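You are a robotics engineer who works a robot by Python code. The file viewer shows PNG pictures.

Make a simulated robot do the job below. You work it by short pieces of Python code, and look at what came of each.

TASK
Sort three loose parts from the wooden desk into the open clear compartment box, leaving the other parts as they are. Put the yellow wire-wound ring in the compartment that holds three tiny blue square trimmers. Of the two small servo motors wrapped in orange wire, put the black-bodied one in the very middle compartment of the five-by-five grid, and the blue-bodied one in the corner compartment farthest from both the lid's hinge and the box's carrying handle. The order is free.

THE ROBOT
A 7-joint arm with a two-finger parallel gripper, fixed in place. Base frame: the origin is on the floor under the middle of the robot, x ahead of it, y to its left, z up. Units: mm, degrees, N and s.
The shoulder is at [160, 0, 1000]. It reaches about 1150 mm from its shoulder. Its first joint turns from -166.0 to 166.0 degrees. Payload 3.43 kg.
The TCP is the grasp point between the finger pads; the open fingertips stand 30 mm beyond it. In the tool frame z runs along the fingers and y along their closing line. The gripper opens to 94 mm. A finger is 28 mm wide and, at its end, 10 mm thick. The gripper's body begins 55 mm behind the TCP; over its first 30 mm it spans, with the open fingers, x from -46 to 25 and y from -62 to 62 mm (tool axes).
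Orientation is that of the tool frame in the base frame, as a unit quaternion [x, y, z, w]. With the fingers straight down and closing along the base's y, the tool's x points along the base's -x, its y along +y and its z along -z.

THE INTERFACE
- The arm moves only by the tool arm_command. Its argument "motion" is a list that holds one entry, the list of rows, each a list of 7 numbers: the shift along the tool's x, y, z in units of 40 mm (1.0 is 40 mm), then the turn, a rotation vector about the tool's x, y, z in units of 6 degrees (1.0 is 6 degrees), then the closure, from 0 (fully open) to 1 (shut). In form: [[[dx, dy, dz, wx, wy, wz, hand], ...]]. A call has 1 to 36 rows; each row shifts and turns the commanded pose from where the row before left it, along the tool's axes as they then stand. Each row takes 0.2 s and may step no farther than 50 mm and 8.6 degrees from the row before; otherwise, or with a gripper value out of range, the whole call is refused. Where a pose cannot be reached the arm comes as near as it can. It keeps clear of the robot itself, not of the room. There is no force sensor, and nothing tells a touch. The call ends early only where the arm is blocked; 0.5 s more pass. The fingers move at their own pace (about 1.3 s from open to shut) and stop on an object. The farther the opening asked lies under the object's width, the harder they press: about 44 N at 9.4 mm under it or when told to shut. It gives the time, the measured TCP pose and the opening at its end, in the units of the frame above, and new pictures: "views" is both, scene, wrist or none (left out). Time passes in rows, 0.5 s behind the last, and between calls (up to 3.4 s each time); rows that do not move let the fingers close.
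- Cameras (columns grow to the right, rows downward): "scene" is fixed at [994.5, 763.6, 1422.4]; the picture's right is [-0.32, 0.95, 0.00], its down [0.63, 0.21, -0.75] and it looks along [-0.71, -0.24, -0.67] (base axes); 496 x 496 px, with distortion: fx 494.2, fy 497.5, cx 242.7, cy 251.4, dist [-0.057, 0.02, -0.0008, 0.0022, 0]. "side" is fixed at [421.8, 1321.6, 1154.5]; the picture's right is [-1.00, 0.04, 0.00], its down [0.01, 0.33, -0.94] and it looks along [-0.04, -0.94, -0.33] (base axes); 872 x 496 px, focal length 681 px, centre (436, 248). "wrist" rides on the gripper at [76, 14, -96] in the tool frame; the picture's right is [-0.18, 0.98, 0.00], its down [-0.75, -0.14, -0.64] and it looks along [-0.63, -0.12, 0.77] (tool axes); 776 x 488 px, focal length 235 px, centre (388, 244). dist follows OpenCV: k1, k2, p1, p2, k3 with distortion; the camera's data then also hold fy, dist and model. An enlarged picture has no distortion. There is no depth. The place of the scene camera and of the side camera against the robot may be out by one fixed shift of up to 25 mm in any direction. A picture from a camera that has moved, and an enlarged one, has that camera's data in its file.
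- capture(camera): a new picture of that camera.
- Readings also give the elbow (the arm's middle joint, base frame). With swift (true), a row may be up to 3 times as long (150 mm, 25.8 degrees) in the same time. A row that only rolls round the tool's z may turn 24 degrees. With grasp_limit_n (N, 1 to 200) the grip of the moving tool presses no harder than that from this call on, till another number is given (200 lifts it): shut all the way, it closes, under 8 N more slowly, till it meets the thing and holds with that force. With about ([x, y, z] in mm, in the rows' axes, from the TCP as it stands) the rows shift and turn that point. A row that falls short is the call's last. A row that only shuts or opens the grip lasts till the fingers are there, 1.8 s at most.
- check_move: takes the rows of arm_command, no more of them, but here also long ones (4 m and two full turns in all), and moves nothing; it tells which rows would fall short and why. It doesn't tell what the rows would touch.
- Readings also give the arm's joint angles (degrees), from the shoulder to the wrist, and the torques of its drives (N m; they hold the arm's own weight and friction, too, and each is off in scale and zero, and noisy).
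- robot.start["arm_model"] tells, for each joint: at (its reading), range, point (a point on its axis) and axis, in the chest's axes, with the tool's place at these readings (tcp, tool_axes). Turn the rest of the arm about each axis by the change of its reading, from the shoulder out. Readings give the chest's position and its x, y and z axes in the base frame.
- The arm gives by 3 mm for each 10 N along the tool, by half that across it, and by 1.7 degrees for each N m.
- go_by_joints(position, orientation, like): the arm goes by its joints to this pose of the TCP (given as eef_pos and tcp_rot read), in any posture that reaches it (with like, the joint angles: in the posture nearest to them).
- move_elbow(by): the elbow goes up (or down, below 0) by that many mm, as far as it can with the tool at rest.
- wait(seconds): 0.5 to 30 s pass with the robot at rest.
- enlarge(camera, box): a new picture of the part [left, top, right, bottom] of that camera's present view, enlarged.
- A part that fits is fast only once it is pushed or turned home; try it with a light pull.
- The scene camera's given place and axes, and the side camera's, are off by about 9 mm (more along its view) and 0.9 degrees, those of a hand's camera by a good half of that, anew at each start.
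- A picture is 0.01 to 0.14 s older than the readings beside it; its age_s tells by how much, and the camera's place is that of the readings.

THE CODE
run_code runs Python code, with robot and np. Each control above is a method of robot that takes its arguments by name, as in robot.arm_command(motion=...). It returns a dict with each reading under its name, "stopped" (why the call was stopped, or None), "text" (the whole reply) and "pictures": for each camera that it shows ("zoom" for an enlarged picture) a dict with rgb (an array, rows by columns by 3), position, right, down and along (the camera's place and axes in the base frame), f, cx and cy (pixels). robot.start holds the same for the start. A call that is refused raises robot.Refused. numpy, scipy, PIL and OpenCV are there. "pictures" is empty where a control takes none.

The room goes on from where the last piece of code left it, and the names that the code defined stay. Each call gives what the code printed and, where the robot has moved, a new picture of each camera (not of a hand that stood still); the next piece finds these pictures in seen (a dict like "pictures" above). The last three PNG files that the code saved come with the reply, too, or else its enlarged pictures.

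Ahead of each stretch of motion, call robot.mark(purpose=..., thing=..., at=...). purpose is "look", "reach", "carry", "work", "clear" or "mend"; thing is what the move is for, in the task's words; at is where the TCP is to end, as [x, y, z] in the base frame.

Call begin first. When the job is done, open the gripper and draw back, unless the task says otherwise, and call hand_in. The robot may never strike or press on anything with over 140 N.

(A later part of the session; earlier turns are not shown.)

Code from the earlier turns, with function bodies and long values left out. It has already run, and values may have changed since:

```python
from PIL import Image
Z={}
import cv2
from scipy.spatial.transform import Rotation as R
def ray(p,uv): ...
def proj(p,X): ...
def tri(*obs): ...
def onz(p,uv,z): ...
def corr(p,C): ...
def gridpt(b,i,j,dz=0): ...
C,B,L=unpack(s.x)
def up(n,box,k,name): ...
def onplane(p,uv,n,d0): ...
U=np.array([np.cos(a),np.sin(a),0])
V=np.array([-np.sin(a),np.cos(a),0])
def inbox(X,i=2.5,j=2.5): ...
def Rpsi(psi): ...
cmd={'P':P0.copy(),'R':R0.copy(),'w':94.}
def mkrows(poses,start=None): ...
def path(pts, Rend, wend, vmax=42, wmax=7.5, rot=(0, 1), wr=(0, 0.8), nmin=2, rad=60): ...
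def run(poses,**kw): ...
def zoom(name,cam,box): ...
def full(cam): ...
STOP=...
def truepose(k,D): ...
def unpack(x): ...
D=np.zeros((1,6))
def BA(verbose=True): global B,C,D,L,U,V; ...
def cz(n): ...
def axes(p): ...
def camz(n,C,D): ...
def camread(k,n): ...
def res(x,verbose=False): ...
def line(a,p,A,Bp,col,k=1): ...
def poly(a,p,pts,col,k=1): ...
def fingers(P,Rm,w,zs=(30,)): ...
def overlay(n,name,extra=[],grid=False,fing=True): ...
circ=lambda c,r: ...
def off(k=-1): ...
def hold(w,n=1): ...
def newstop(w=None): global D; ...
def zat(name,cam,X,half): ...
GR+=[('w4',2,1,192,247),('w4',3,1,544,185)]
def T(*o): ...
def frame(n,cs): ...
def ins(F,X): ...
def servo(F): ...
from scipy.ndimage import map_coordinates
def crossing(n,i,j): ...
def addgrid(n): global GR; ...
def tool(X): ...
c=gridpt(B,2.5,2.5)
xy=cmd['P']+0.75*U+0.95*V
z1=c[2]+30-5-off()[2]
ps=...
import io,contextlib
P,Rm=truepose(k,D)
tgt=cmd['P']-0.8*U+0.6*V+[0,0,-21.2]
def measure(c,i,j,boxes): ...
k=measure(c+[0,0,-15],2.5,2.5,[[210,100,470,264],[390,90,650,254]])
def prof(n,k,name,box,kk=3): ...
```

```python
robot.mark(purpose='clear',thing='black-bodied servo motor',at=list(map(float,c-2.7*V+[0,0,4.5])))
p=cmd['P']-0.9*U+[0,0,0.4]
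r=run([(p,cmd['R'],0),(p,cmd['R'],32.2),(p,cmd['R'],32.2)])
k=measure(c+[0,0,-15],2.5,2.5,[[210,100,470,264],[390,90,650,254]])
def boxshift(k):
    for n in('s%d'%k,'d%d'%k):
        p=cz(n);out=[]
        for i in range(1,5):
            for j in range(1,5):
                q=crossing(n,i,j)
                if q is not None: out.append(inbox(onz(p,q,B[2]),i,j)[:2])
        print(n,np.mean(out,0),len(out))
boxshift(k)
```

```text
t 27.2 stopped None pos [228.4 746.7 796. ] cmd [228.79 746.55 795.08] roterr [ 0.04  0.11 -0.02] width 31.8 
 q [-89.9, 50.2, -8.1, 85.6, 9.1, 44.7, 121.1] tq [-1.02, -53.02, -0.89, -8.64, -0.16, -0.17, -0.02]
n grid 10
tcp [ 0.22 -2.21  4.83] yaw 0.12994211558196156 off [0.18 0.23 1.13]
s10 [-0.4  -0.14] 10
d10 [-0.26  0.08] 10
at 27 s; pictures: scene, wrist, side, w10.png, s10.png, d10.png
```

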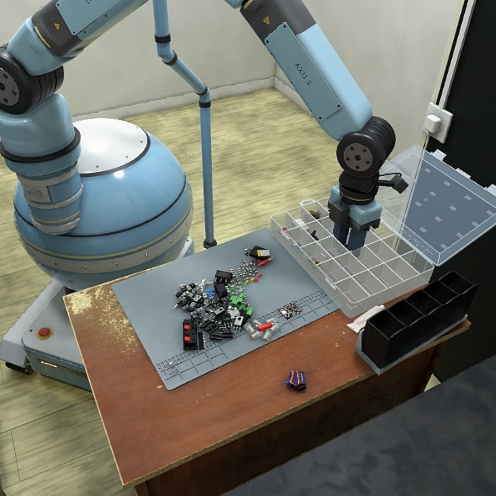

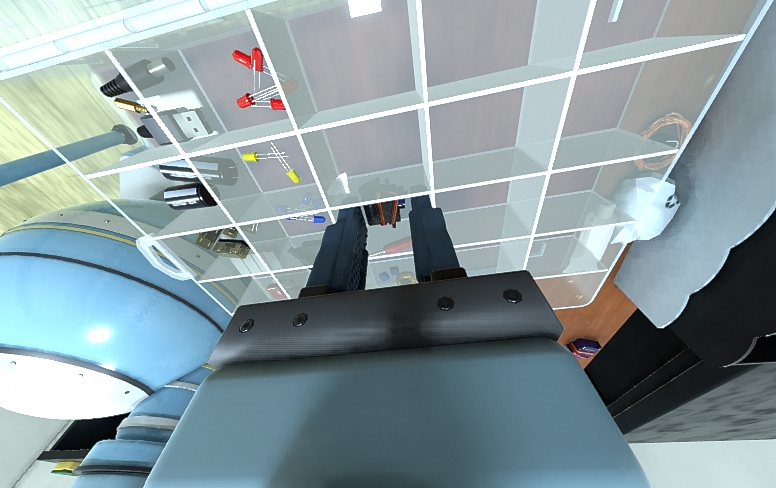

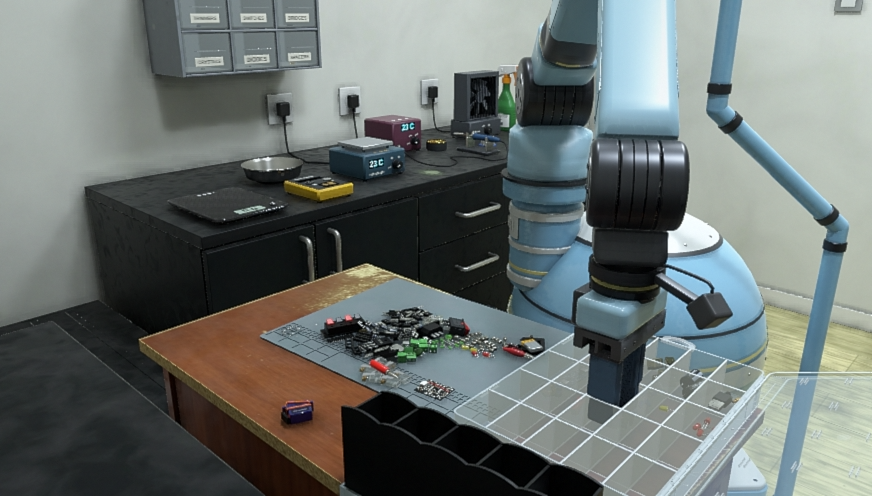

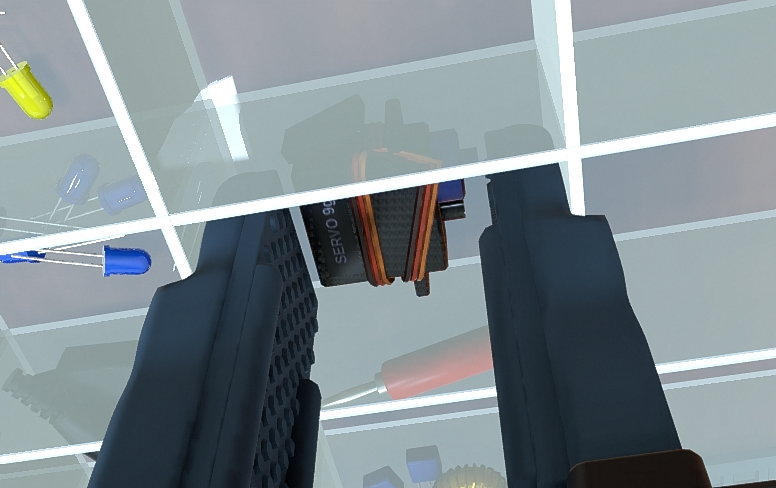

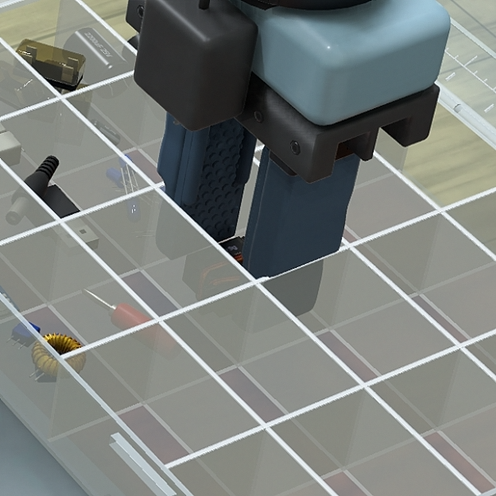

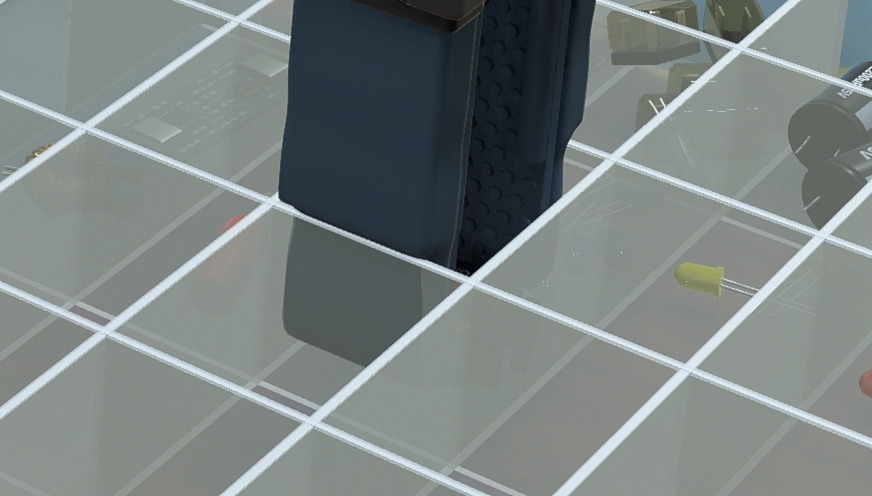

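```python
FB=frame('sp2',[(207,187),(291,186),(302,259),(215,259)])
GB=FB[0]+FB[1]*14.8+FB[2]*(-1.7)+[0,0,34.0];print(FB,GB)
o=np.array([-0.6,-0.7,1.4]);pre=GB-o+[0,0,28]
first=hold(28.6,1);cmd['w']=28.6
ps=path([cmd['P']+[0,0,110],np.r_[pre[:2],890],pre],Rpsi(FB[3]+90),42,rad=[60,55],rot=(0.13,0.88),wr=(0.35,0.8),vmax=38)
print(len(ps),[np.round(p[0]-cmd['P'],1) for p in ps[:5]])
robot.mark(purpose='reach',thing='blue-bodied servo motor',at=list(map(float,GB)))
r=run(first+ps)
k=newstop()
X=FB[0]+FB[1]*15+[0,0,10]
zat('w11','wrist',X+[0,0,8],60);zat('s11','scene',gridpt(B,2.5,1.7,-20),42);zat('d11','side',X+[0,0,15],45)
overlay('w11','w11.png',servo(FB));overlay('d11','d11.png',servo(FB));Image.fromarray(Z['s11']['rgb']).save('s11.png')
```

```text
len 22.48332945792574 22.248464695118383 yaws -70.78023821241402 -70.04022529703376
(array([542.17, 734.81, 750.  ]), array([ 0.34, -0.94,  0.  ]), array([0.94, 0.34, 0.  ]), np.float64(-70.41217450458647)) [545.53 720.3  784.  ]
17 [array([0. , 0. , 4.3]), array([ 0. ,  0. , 17.1]), array([ 0. ,  0. , 38.6]), array([ 1.7, -0.1, 68.5]), array([20.1, -1.6, 98.5])]
t 31.4 stopped None pos [546.8 721.3 812.3] cmd [546.13 721.   810.6 ] roterr [-0.21 -0.15 -0.02] width 42.1 
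 q [-59.3, 55.8, 4.9, 70.5, -5.3, 53.9, 45.6] tq [-0.7, -57.41, 2.03, -9.52, -0.12, -0.2, -0.01]
at 31 s; pictures: scene, wrist, side, w11.png, d11.png, s11.png
```

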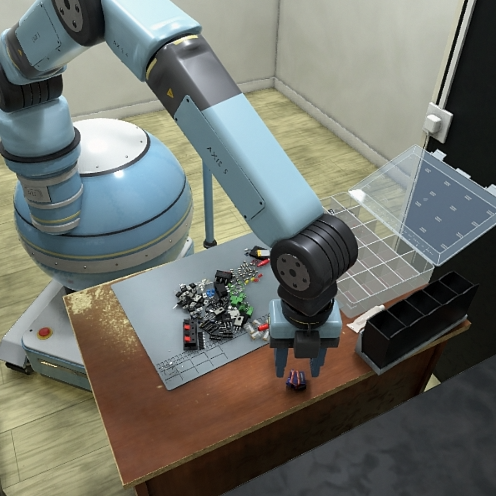

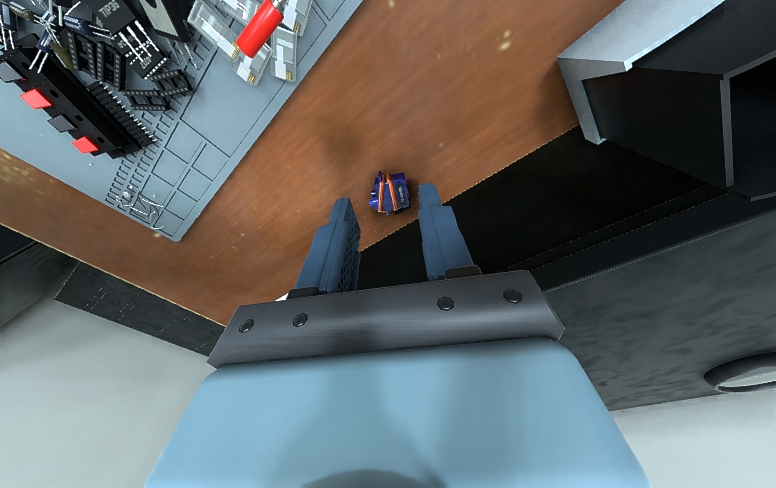

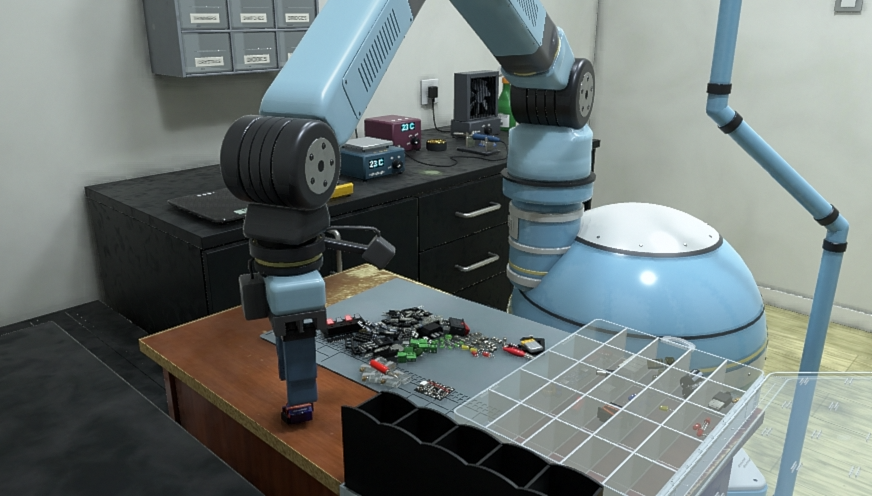

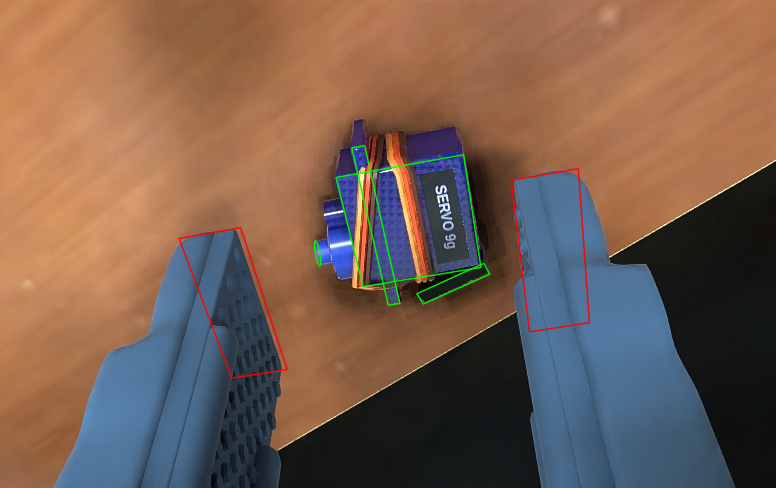

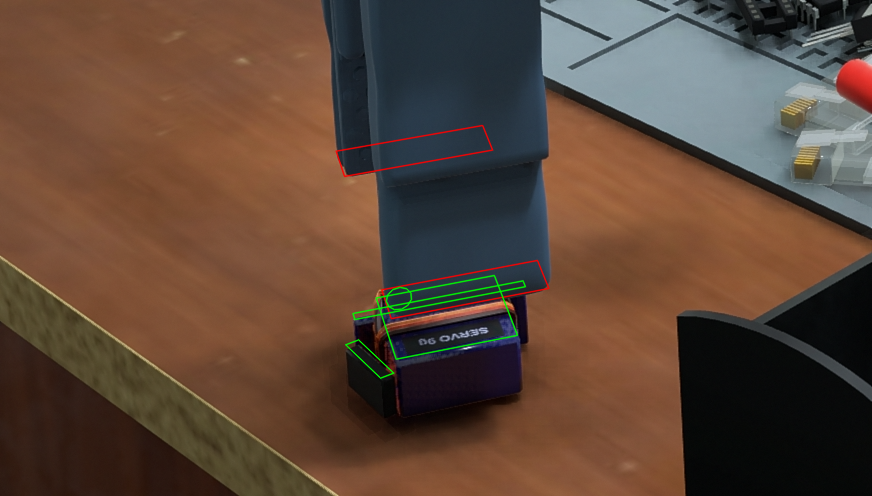

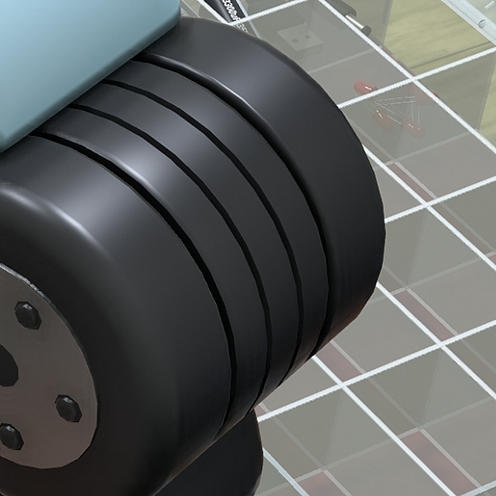

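```python
GB=FB[0]+FB[1]*14.8+FB[2]*(-2.3)+[0,0,34.0];print(off())
ps=path([GB-off()],Rpsi(FB[3]+90),39,vmax=14)
ps+=[(ps[-1][0],ps[-1][1],39),(ps[-1][0],ps[-1][1],0),(ps[-1][0],ps[-1][1],0)]
r=run(ps,grasp_limit_n=25)
k=newstop()
zat('w12','wrist',FB[0]+FB[1]*15+[0,0,10],42);zat('s12','scene',FB[0]+FB[1]*15+[0,0,15],41);zat('d12','side',gridpt(B,2.5,2.5,-20),45)
for n in('w12','s12'): overlay(n,n+'.png',servo(FB))
Image.fromarray(Z['d12']['rgb']).save('d12.png')
print(np.mean([inbox(onz(cz('d12'),q,B[2]),i,j)[:2] for i in range(1,5) for j in range(1,5) for q in [crossing('d12',i,j)] if q is not None],0))
```

```text
[0.32 0.22 1.15]
t 33.1 stopped None pos [544.1 719.  782.8] cmd [544.64 719.88 782.85] roterr [-0.25  0.07 -0.14] width 28.5 
 q [-59.3, 57.5, 4.8, 71.0, -5.3, 51.8, 45.7] tq [-0.39, -57.7, 2.15, -9.31, -0.07, -0.18, -0.06]
[-0.25  0.07]
at 33 s; pictures: scene, wrist, side, w12.png, s12.png, d12.png
```

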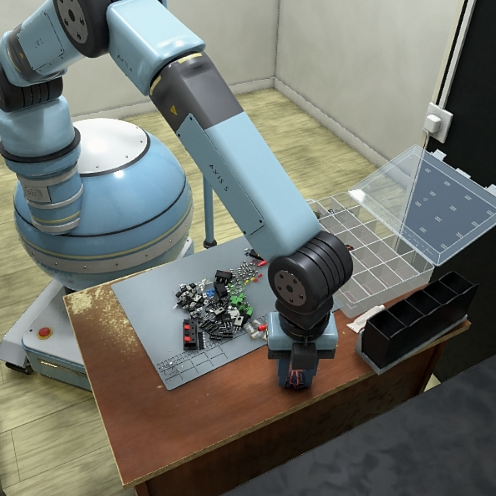

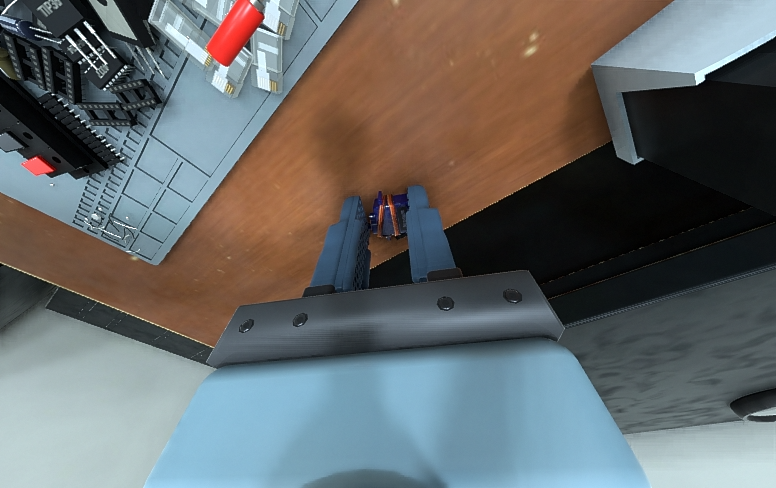

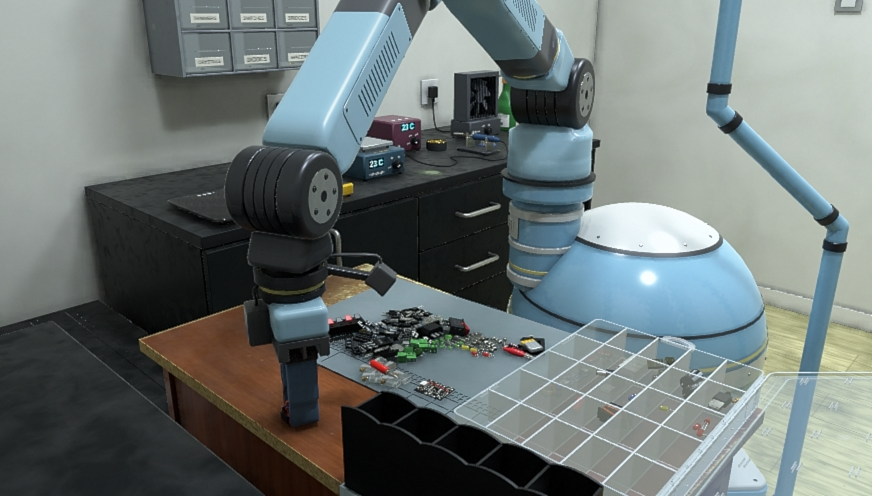

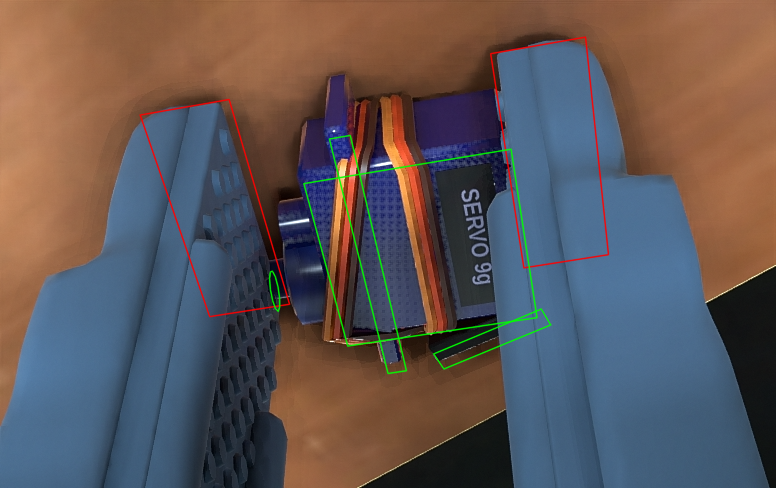

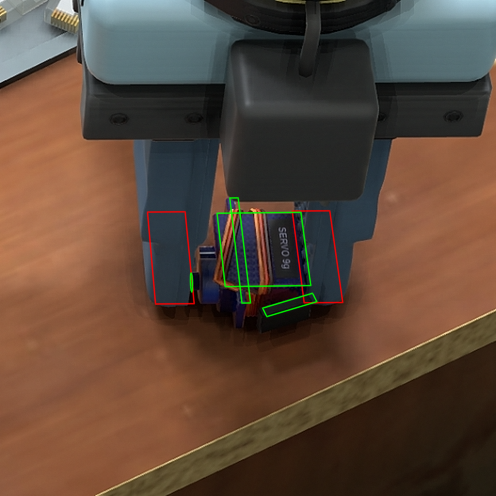

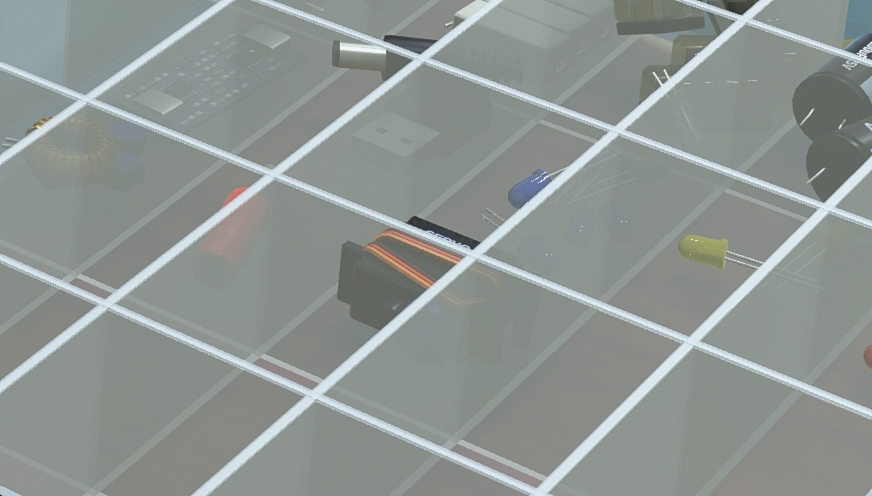

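```python
c=gridpt(B,4.5,.5)-0.25*U;PSI=B[3]-90
o=np.array([-0.5,-0.5,1.2])
tgt=c+0.2*U+3.0*V+[0,0,34+6]
robot.mark(purpose='carry',thing='blue-bodied servo motor',at=list(map(float,c+3*V+[0,0,5])))
ps=path([cmd['P']+[0,0,100],np.r_[(tgt-o)[:2],885],tgt-o],Rpsi(PSI),0,rad=[65,45],rot=(0.08,0.88),vmax=32)
print(len(ps))
r=run(ps)
k=measure(c+[0,0,4],4.5,.5,[[180,40,440,204],[250,0,510,164],[330,100,520,220]])
```

```text
14
t 36.5 stopped None pos [357.3 776.6 831.8] cmd [357.32 778.03 830.18] roterr [ 0.11 -0.04  0.15] width 28.5 
 q [-80.8, 53.0, -9.0, 74.2, 8.9, 53.4, 112.9] tq [-0.34, -55.73, -1.01, -9.87, -0.14, -0.15, -0.05]
n grid 9
tcp [ 1.12  2.65 40.03] yaw 0.13803670071187923 off [0.42 0.07 1.24]
at 37 s; pictures: scene, wrist, side, w13.png, s13.png, d13.png
```

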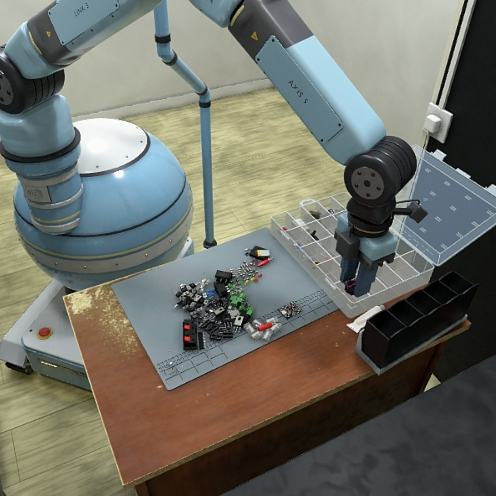

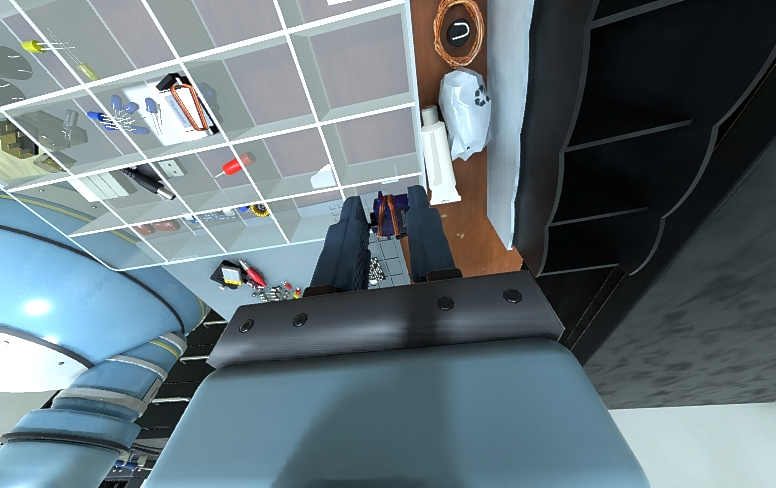

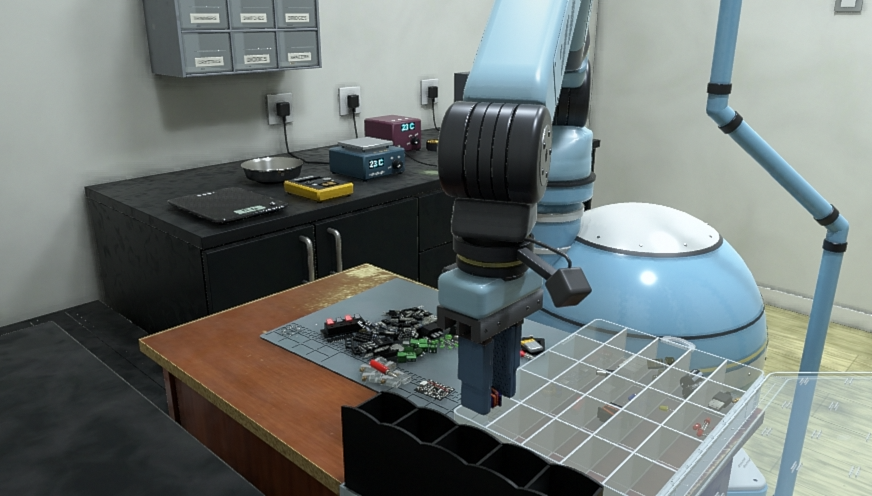

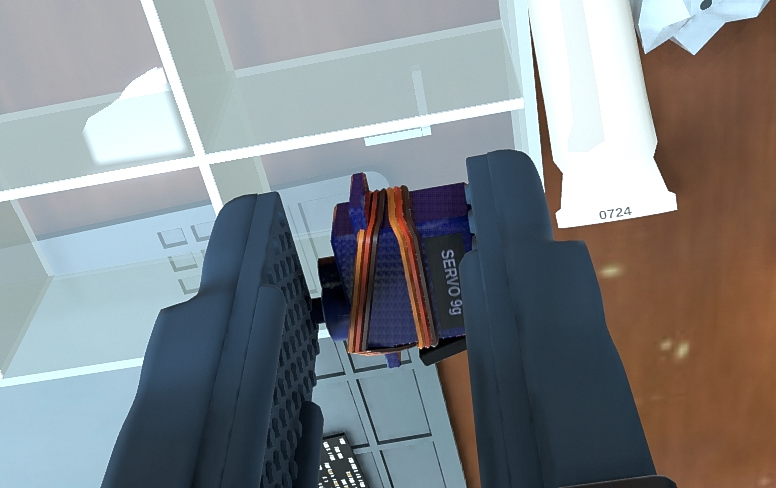

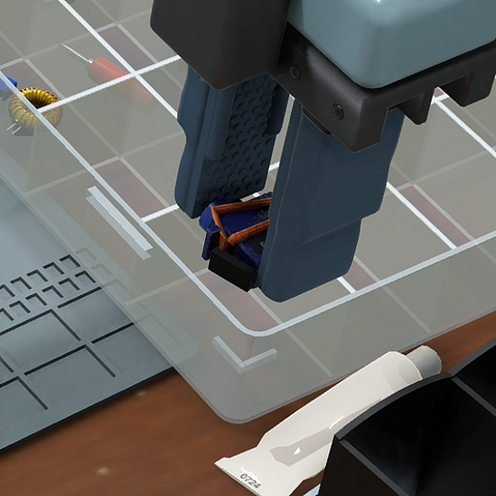

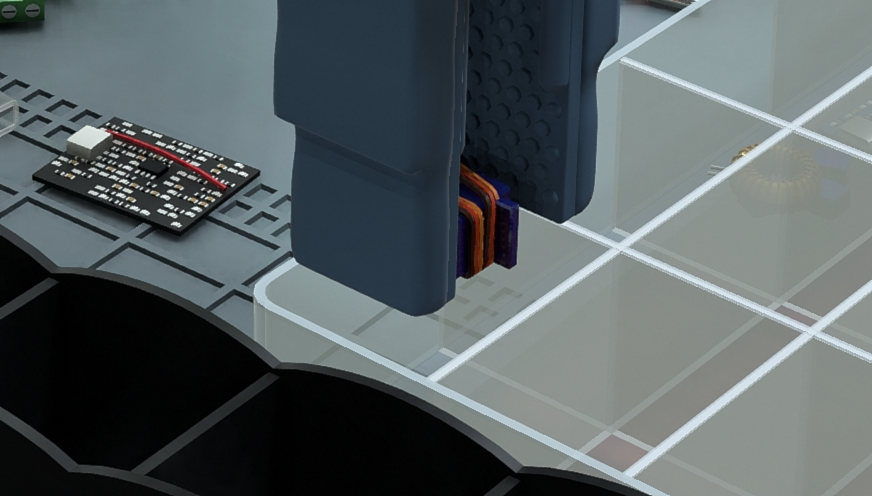

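```python
P,Rm=truepose(13,D)
def profile(n,i,j,base,dirv,rng):
    p=cz(n);g=Z[n]['rgb'].astype(float).min(2);ss=np.arange(*rng);q=proj(p,gridpt(B,i,j)+base+ss[:,None]*dirv)
    print(n,' '.join('%.1f:%d'%(s,v) for s,v in zip(ss,map_coordinates(g,[q[:,1],q[:,0]],order=1))))
profile('w13',4.5,.5,14*V,U,(24,32,.4));profile('d13',4.5,.5,5*V,U,(24,32,.4));profile('s13',4.5,.5,5*V,U,(24,32,.4))
profile('w13',4.5,.5,12*V,U,(-30,-24,.4))
profile('w13',4.5,.5,-60*U,V,(-24,-16,.4));profile('s13',4.5,.5,5*U,V,(-24,-16,.4));profile('w13',4.5,.5,0*U,V,(16,23,.4))
for k,o in {'tab1low':(('w13',354,174),('d13',510,268)),'tab1top':(('w13',356,205),('d13',510,207)),'plug':(('w13',425,365),('s13',210,256)),'tab2':(('w13',390,367),('s13',207,234))}.items():
    X,e=T(*o);print(k,Rm.T@(X-P),inbox(X,4.5,.5),e)
for nm,n,uv,z in(('plug','w13',(425,365),23.6),('plug','s13',(210,256),23.6),('tab1','w13',(356,205),21.2)):
    X=onplane(cz(n),uv,Rm[:,2],Rm[:,2]@P+z);print(nm,Rm.T@(X-P),inbox(X,4.5,.5))
for uv in[(262,298),(266,284),(275,305)]: print(inbox(onz(cz('d13'),uv,B[2]),4.5,.5))
```

```text
w13 24.0:144 24.4:195 24.8:187 25.2:187 25.6:197 26.0:195 26.4:195 26.8:218 27.2:217 27.6:217 28.0:218 28.4:210 28.8:44 29.2:42 29.6:40 30.0:145 30.4:239 30.8:243 31.2:247 31.6:252
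d13 24.0:134 24.4:133 24.8:134 25.2:134 25.6:131 26.0:168 26.4:179 26.8:179 27.2:179 27.6:186 28.0:122 28.4:121 28.8:121 29.2:124 29.6:124 30.0:124 30.4:124 30.8:124 31.2:124 31.6:124
s13 24.0:139 24.4:139 24.8:139 25.2:138 25.6:153 26.0:188 26.4:188 26.8:185 27.2:192 27.6:159 28.0:118 28.4:127 28.8:127 29.2:127 29.6:127 30.0:127 30.4:127 30.8:127 31.2:126 31.6:126
w13 -30.0:135 -29.6:135 -29.2:135 -28.8:136 -28.4:162 -28.0:253 -27.6:254 -27.2:254 -26.8:249 -26.4:152 -26.0:162 -25.6:162 -25.2:161 -24.8:162 -24.4:164
w13 -24.0:168 -23.6:167 -23.2:167 -22.8:168 -22.4:167 -22.0:167 -21.6:168 -21.2:168 -20.8:171 -20.4:223 -20.0:223 -19.6:222 -19.2:223 -18.8:225 -18.4:172 -18.0:176 -17.6:176 -17.2:176 -16.8:175 -16.4:176
s13 -24.0:131 -23.6:132 -23.2:131 -22.8:131 -22.4:131 -22.0:131 -21.6:131 -21.2:134 -20.8:129 -20.4:177 -20.0:191 -19.6:185 -19.2:187 -18.8:191 -18.4:147 -18.0:129 -17.6:132 -17.2:132 -16.8:133 -16.4:132
w13 16.0:154 16.4:155 16.8:154 17.2:197 17.6:187 18.0:202 18.4:155 18.8:251 19.2:254 19.6:254 20.0:252 20.4:199 20.8:172 21.2:173 21.6:172 22.0:172 22.4:173 22.8:174
tab1low [12.14 -3.25 34.23] [-2.1  14.82  5.81] [0.2, 0.2]
tab1top [12.74 -2.26 22.01] [-1.13 15.41 18.04] [0.6, 0.6]
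plug [-22.49   2.38  25.94] [  3.6  -19.81  14.07] [0.1, 0.1]
tab2 [-19.64  -3.42  23.29] [ -2.21 -16.97  16.72] [0.1, 0.1]
plug [-20.65   2.57  23.6 ] [  3.79 -17.97  16.42]
plug [-24.21   4.09  23.6 ] [  5.31 -21.52  16.42]
tab1 [13.79 -2.27 21.2 ] [-1.15 16.46 18.84]
[ 25.79 -16.62   0.  ]
[ 22.03 -18.88   0.  ]
[ 25.97 -13.61   0.  ]
at 37 s; pictures: none, as the robot has not moved
```

```python
zat('w13z','wrist',P+Rm@[-3,0,25],26)
def servo3(P,Rm,a0,z0,s0=14.8,yaw=0,roll=0):
    Q=R.from_euler('zy',[yaw,roll],degrees=True).as_matrix()
    f=lambda s,a,z:P+Rm@(Q@np.array([-(a),-(s-s0),-(z-7)])+[a0,0,z0-7])
    def bx(pts,z1,z2): return [[f(s,a,z1) for s,a in pts],[f(s,a,z2) for s,a in pts]]+[[f(s,a,z1),f(s,a,z2)] for s,a in pts]
    return bx([(0,-11.1),(22,-11.1),(22,11.1),(0,11.1)],12.8,1)+bx([(16,-15.8),(18.2,-15.8),(18.2,16),(16,16)],12.8,1)+bx([(-.6,11.8),(-1.4,14.3),(11.9,18.5),(12.7,16)],10.4,2.4)
def big(n,name,extra,box,kk):
    p=cz(n);a=cv2.resize(Z[n]['rgb'],None,fx=kk,fy=kk,interpolation=cv2.INTER_CUBIC);a=np.clip(255*(a/255.)**0.6,0,255).astype(np.uint8)
    for e in extra: poly(a,p,e,(0,255,0),kk)
    Image.fromarray(a[box[1]*kk:box[3]*kk,box[0]*kk:box[2]*kk]).save(name)
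M=servo3(P,Rm,-2.0,34.0)
big('w13z','a.png',M,(0,0,776,488),1);big('s13','b.png',M,(165,170,325,320),5);big('d13','c.png',M,(380,130,600,330),4)
```

```text
at 37 s; pictures: a.png, b.png, c.png
```

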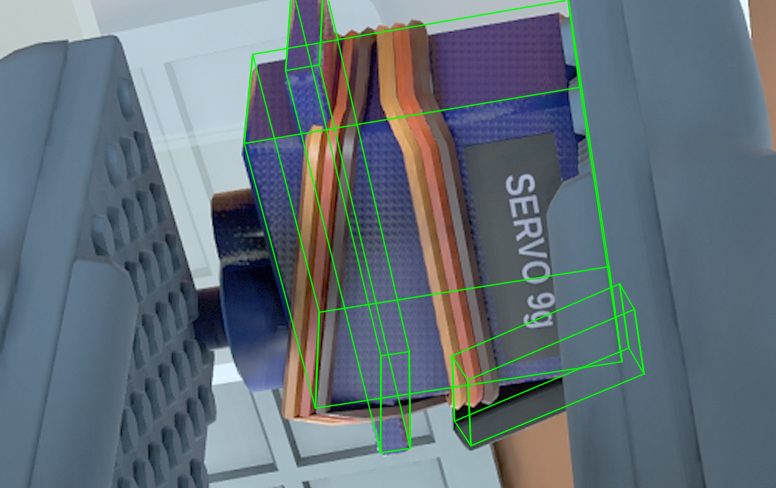

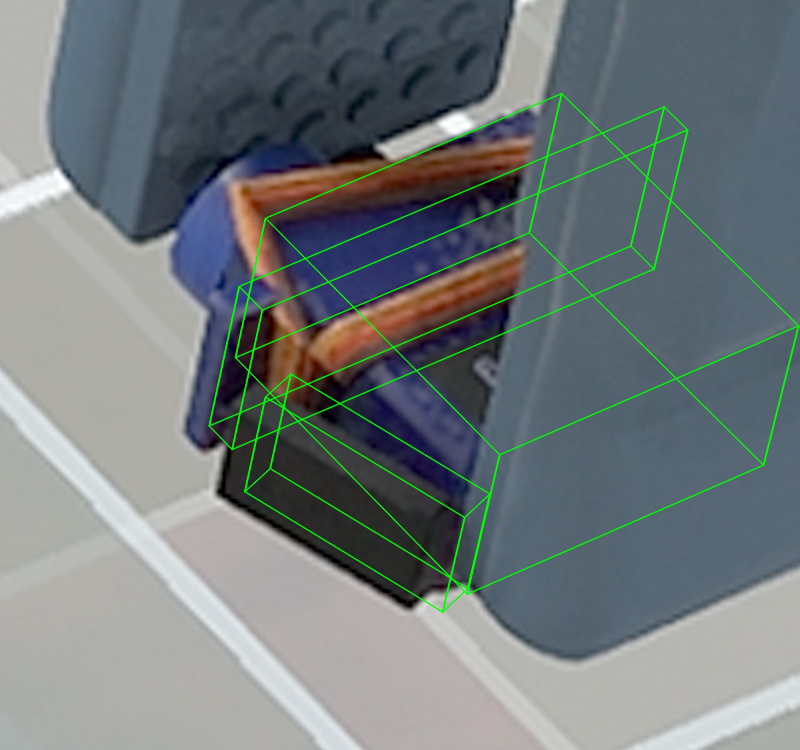

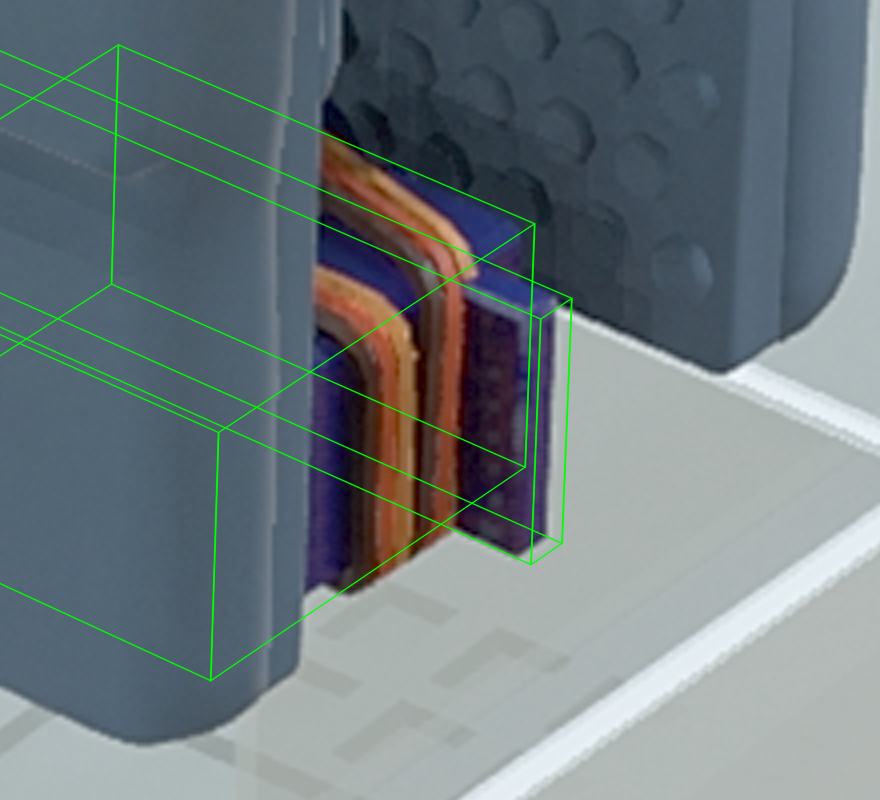

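```python
for nm,n,uv,z in(('plug low','s13',(208.0,268.4),31.6),('plug low rear','s13',(247,291.4),31.6),('tab2 low','s13',(205,259.6),33),('finger -y','s13',(192.2,218),30),('finger -y','d13',(559.8,223),30),('tab1 low','d13',(510.5,268.5),33),('tab1 low b','d13',(516,264.8),33),('plug top','w13z',(468,450),23.6),('tab2 top','w13z',(395,455),21.2),('finger','w13z',(115,36),30)):
    X=onplane(cz(n),uv,Rm[:,2],Rm[:,2]@P+z);print(nm,n,Rm.T@(X-P),inbox(X,4.5,.5))
print(Rm.T@(T(('s13',208.0,268.4-22.5*0),('s13',208,268.4))[0]-P) if False else '')
boxshift(13)
```

```text
plug low s13 [-22.02   2.26  31.6 ] [  3.49 -19.33   8.42]
plug low rear s13 [-17.69  15.14  31.6 ] [ 16.37 -14.96   8.45]
tab2 low s13 [-19.56  -2.03  33.  ] [ -0.8  -16.88   7.01]
finger -y s13 [-14.44 -15.61  30.  ] [-14.39 -11.79   9.99]
finger -y d13 [ 13.78 -14.79  30.  ] [-13.64  16.43  10.02]
tab1 low d13 [13.19 -1.6  33.  ] [-0.45 15.87  7.04]
tab1 low b d13 [13.2  -3.15 33.  ] [-2.   15.88  7.04]
plug top w13z [-20.91   2.65  23.6 ] [  3.86 -18.23  16.42]
tab2 top w13z [-18.45  -2.39  21.2 ] [ -1.18 -15.78  18.81]
finger w13z [ 13.73 -15.45  30.  ] [-14.3   16.38  10.02]

s13 [-0.58 -0.15] 1
d13 [-0.41 -0.01] 3
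at 37 s; pictures: none, as the robot has not moved
```

```python
xy=cmd['P']-1.2*U+0.95*V
z1=c[2]+30-4-off()[2]
ps=[(np.r_[xy[:2],cmd['P'][2]-2],cmd['R'],0)]+[(np.r_[xy[:2],z],cmd['R'],0) for z in np.linspace(cmd['P'][2]-2,z1,4)[1:]]
r=run(ps)
k=measure(c+[0,0,0],4.5,.5,[[160,50,420,214],[230,0,490,164],[300,100,490,220]]);boxshift(k)
```

```text
t 37.8 stopped None pos [356.6 778.6 816.2] cmd [355.81 777.8  816.14] roterr [ 0.11 -0.04  0.15] width 28.5 
 q [-80.9, 53.8, -8.9, 74.5, 9.1, 52.3, 113.0] tq [-0.81, -56.41, -1.45, -9.32, -0.26, -0.19, 0.03]
n grid 9
tcp [ 0.04  4.14 26.27] yaw 0.19801025639229408 off [0.13 0.47 1.46]
s14 [-0.75 -0.47] 1
d14 [-0.56 -0.39] 3
at 38 s; pictures: scene, wrist, side, w14.png, s14.png, d14.png
```

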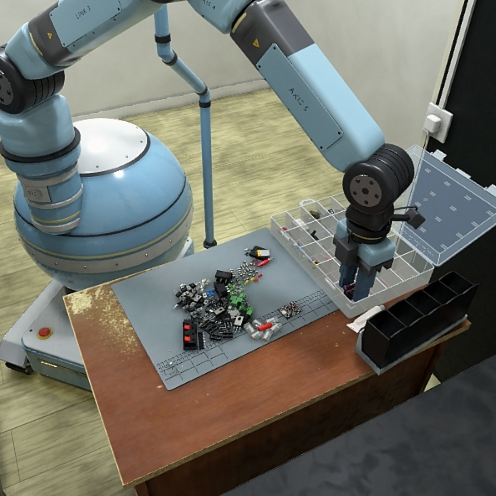

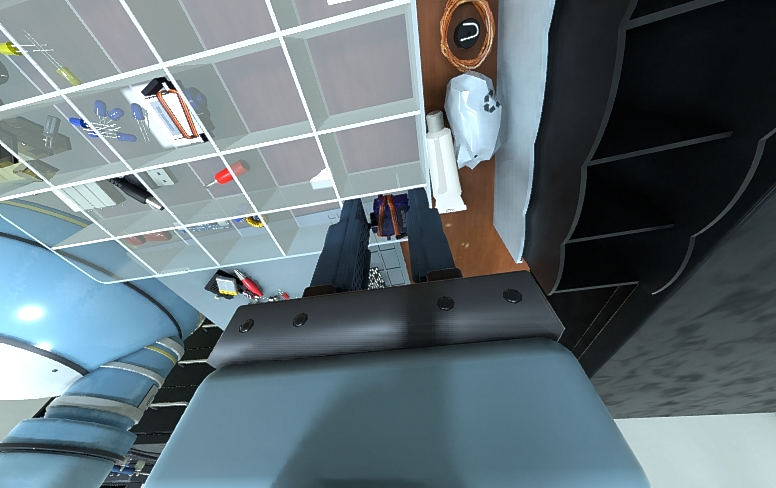

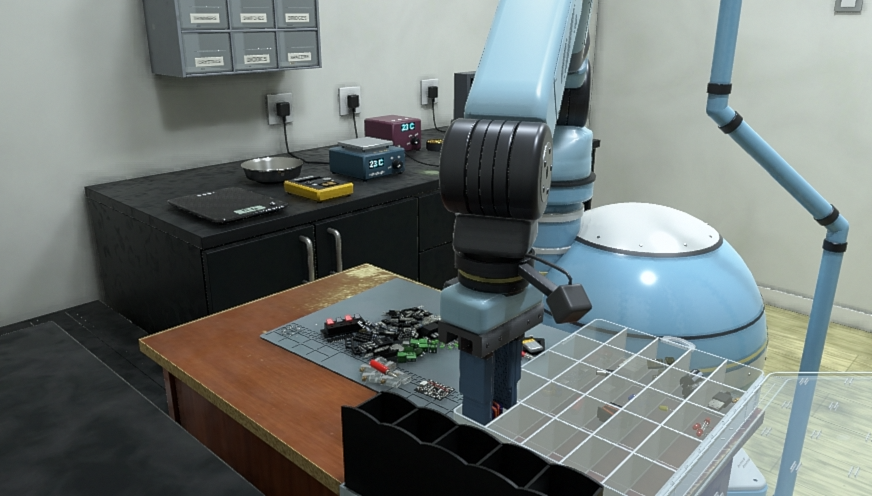

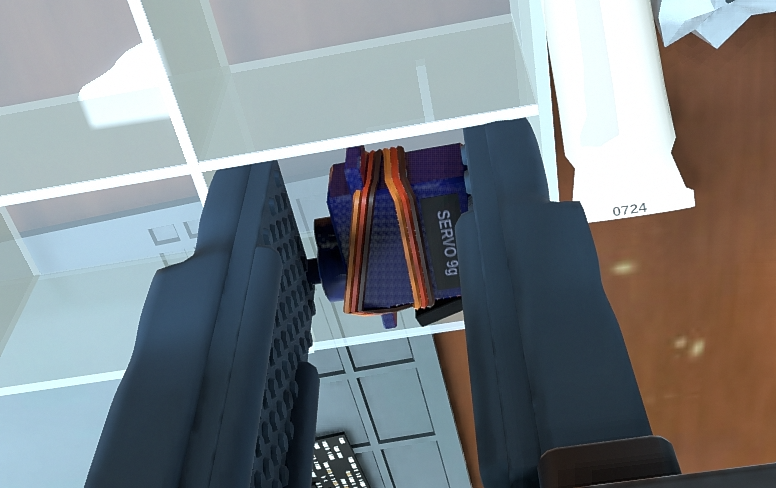

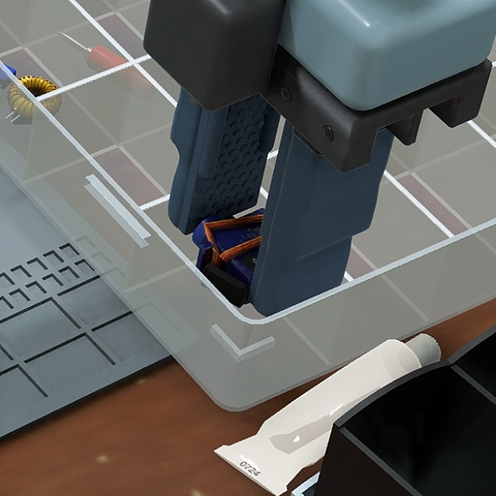

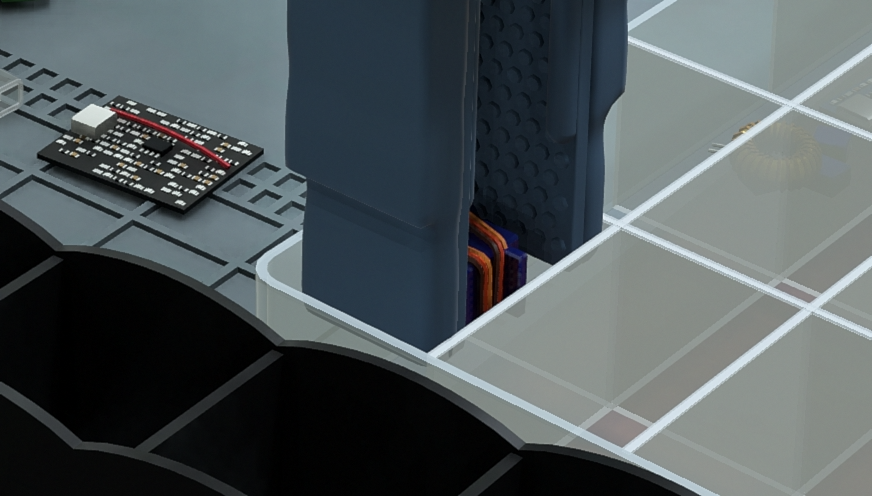

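```python
tgt=cmd['P']-0.15*U-0.15*V+[0,0,-21.0]
r=run(path([tgt],cmd['R'],0,vmax=9))
k=measure(c+[0,0,-15],4.5,.5,[[140,70,400,234],[210,10,470,174],[290,110,490,236]]);boxshift(k)
```

```text
t 38.8 stopped None pos [355.4 776.6 793.5] cmd [355.81 777.58 795.14] roterr [ 0.11 -0.04  0.15] width 28.5 
 q [-80.9, 55.3, -8.7, 74.7, 9.3, 50.6, 112.9] tq [-1.02, -57.61, -1.28, -9.42, -0.12, -0.23, 0.03]
n grid 8
tcp [-1.03  4.68  3.76] yaw 0.19374133984578634 off [-0.89  0.16 -0.14]
s15 [-0.82 -0.56] 1
d15 [-0.56 -0.47] 3
at 39 s; pictures: scene, wrist, side, w15.png, s15.png, d15.png
```

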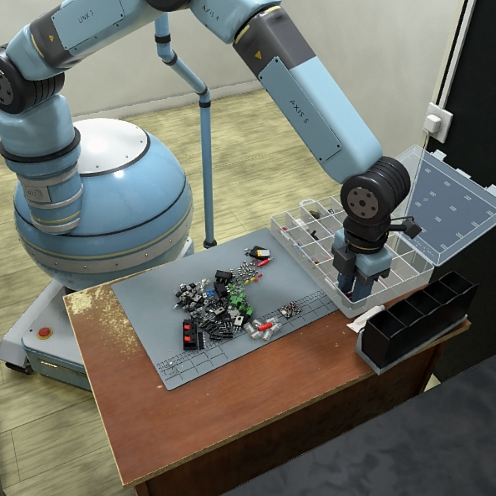

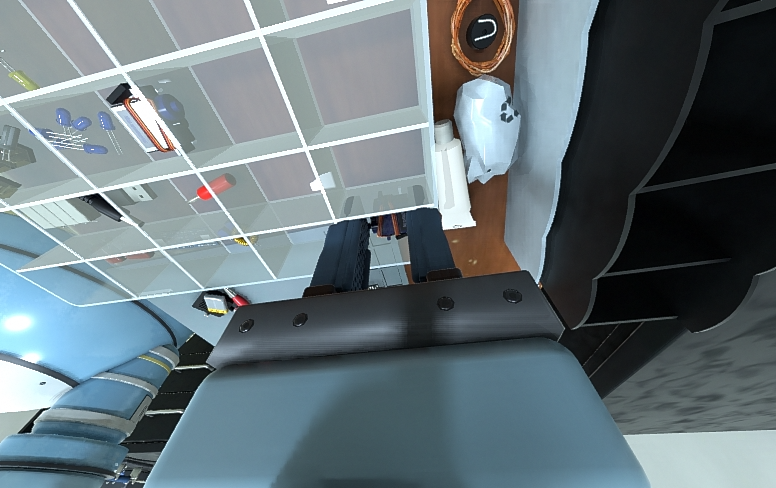

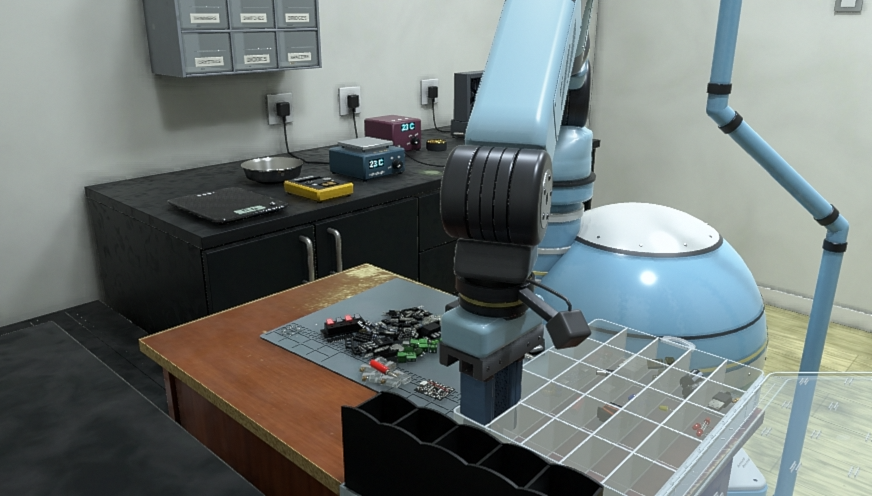

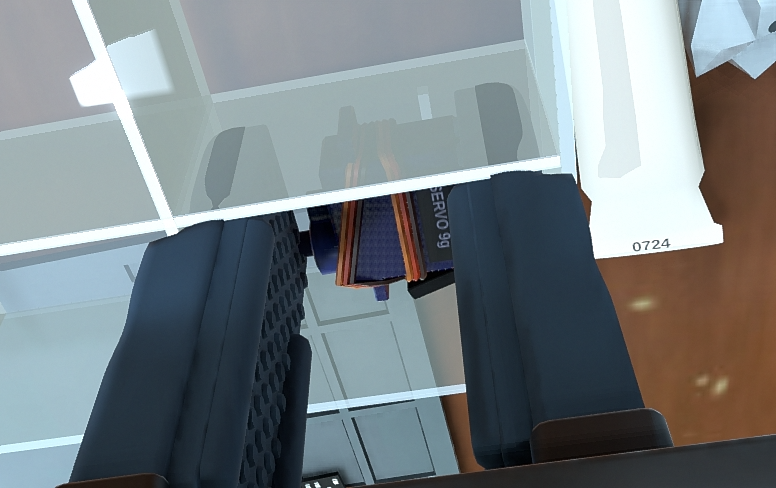

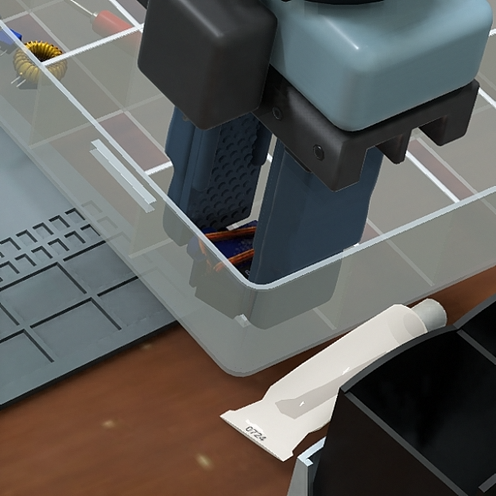

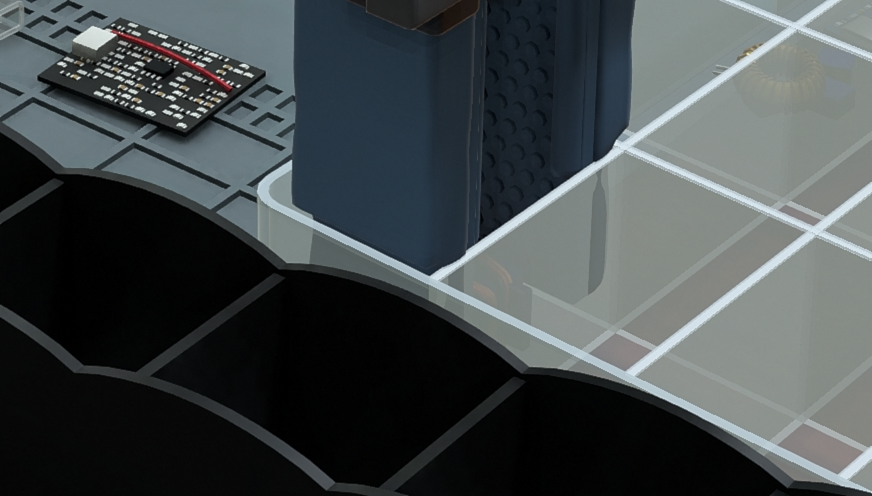

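```python
robot.mark(purpose='clear',thing='blue-bodied servo motor',at=list(map(float,c+4*V+[0,0,4.8])))
p=cmd['P']+0.8*U-0.6*V+[0,0,0.8]
r=run([(p,cmd['R'],0),(p,cmd['R'],31.8),(p,cmd['R'],31.8)])
k=measure(c+[0,0,-15],4.5,.5,[[140,70,400,234],[210,10,470,174],[290,110,490,236]]);boxshift(k)
```

```text
t 39.5 stopped None pos [355.7 777.5 795.7] cmd [356.8  777.76 795.94] roterr [ 0.11 -0.04  0.15] width 31.7 
 q [-80.8, 55.3, -8.7, 74.5, 9.3, 50.8, 112.8] tq [-0.65, -56.48, -1.17, -9.25, -0.19, -0.28, -0.03]
n grid 8
tcp [0.16 4.05 5.55] yaw 0.26028903216256793 off [-0.59  0.32  0.85]
s16 [-0.56 -0.62] 1
d16 [-0.36 -0.5 ] 3
at 40 s; pictures: scene, wrist, side, w16.png, s16.png, d16.png
```

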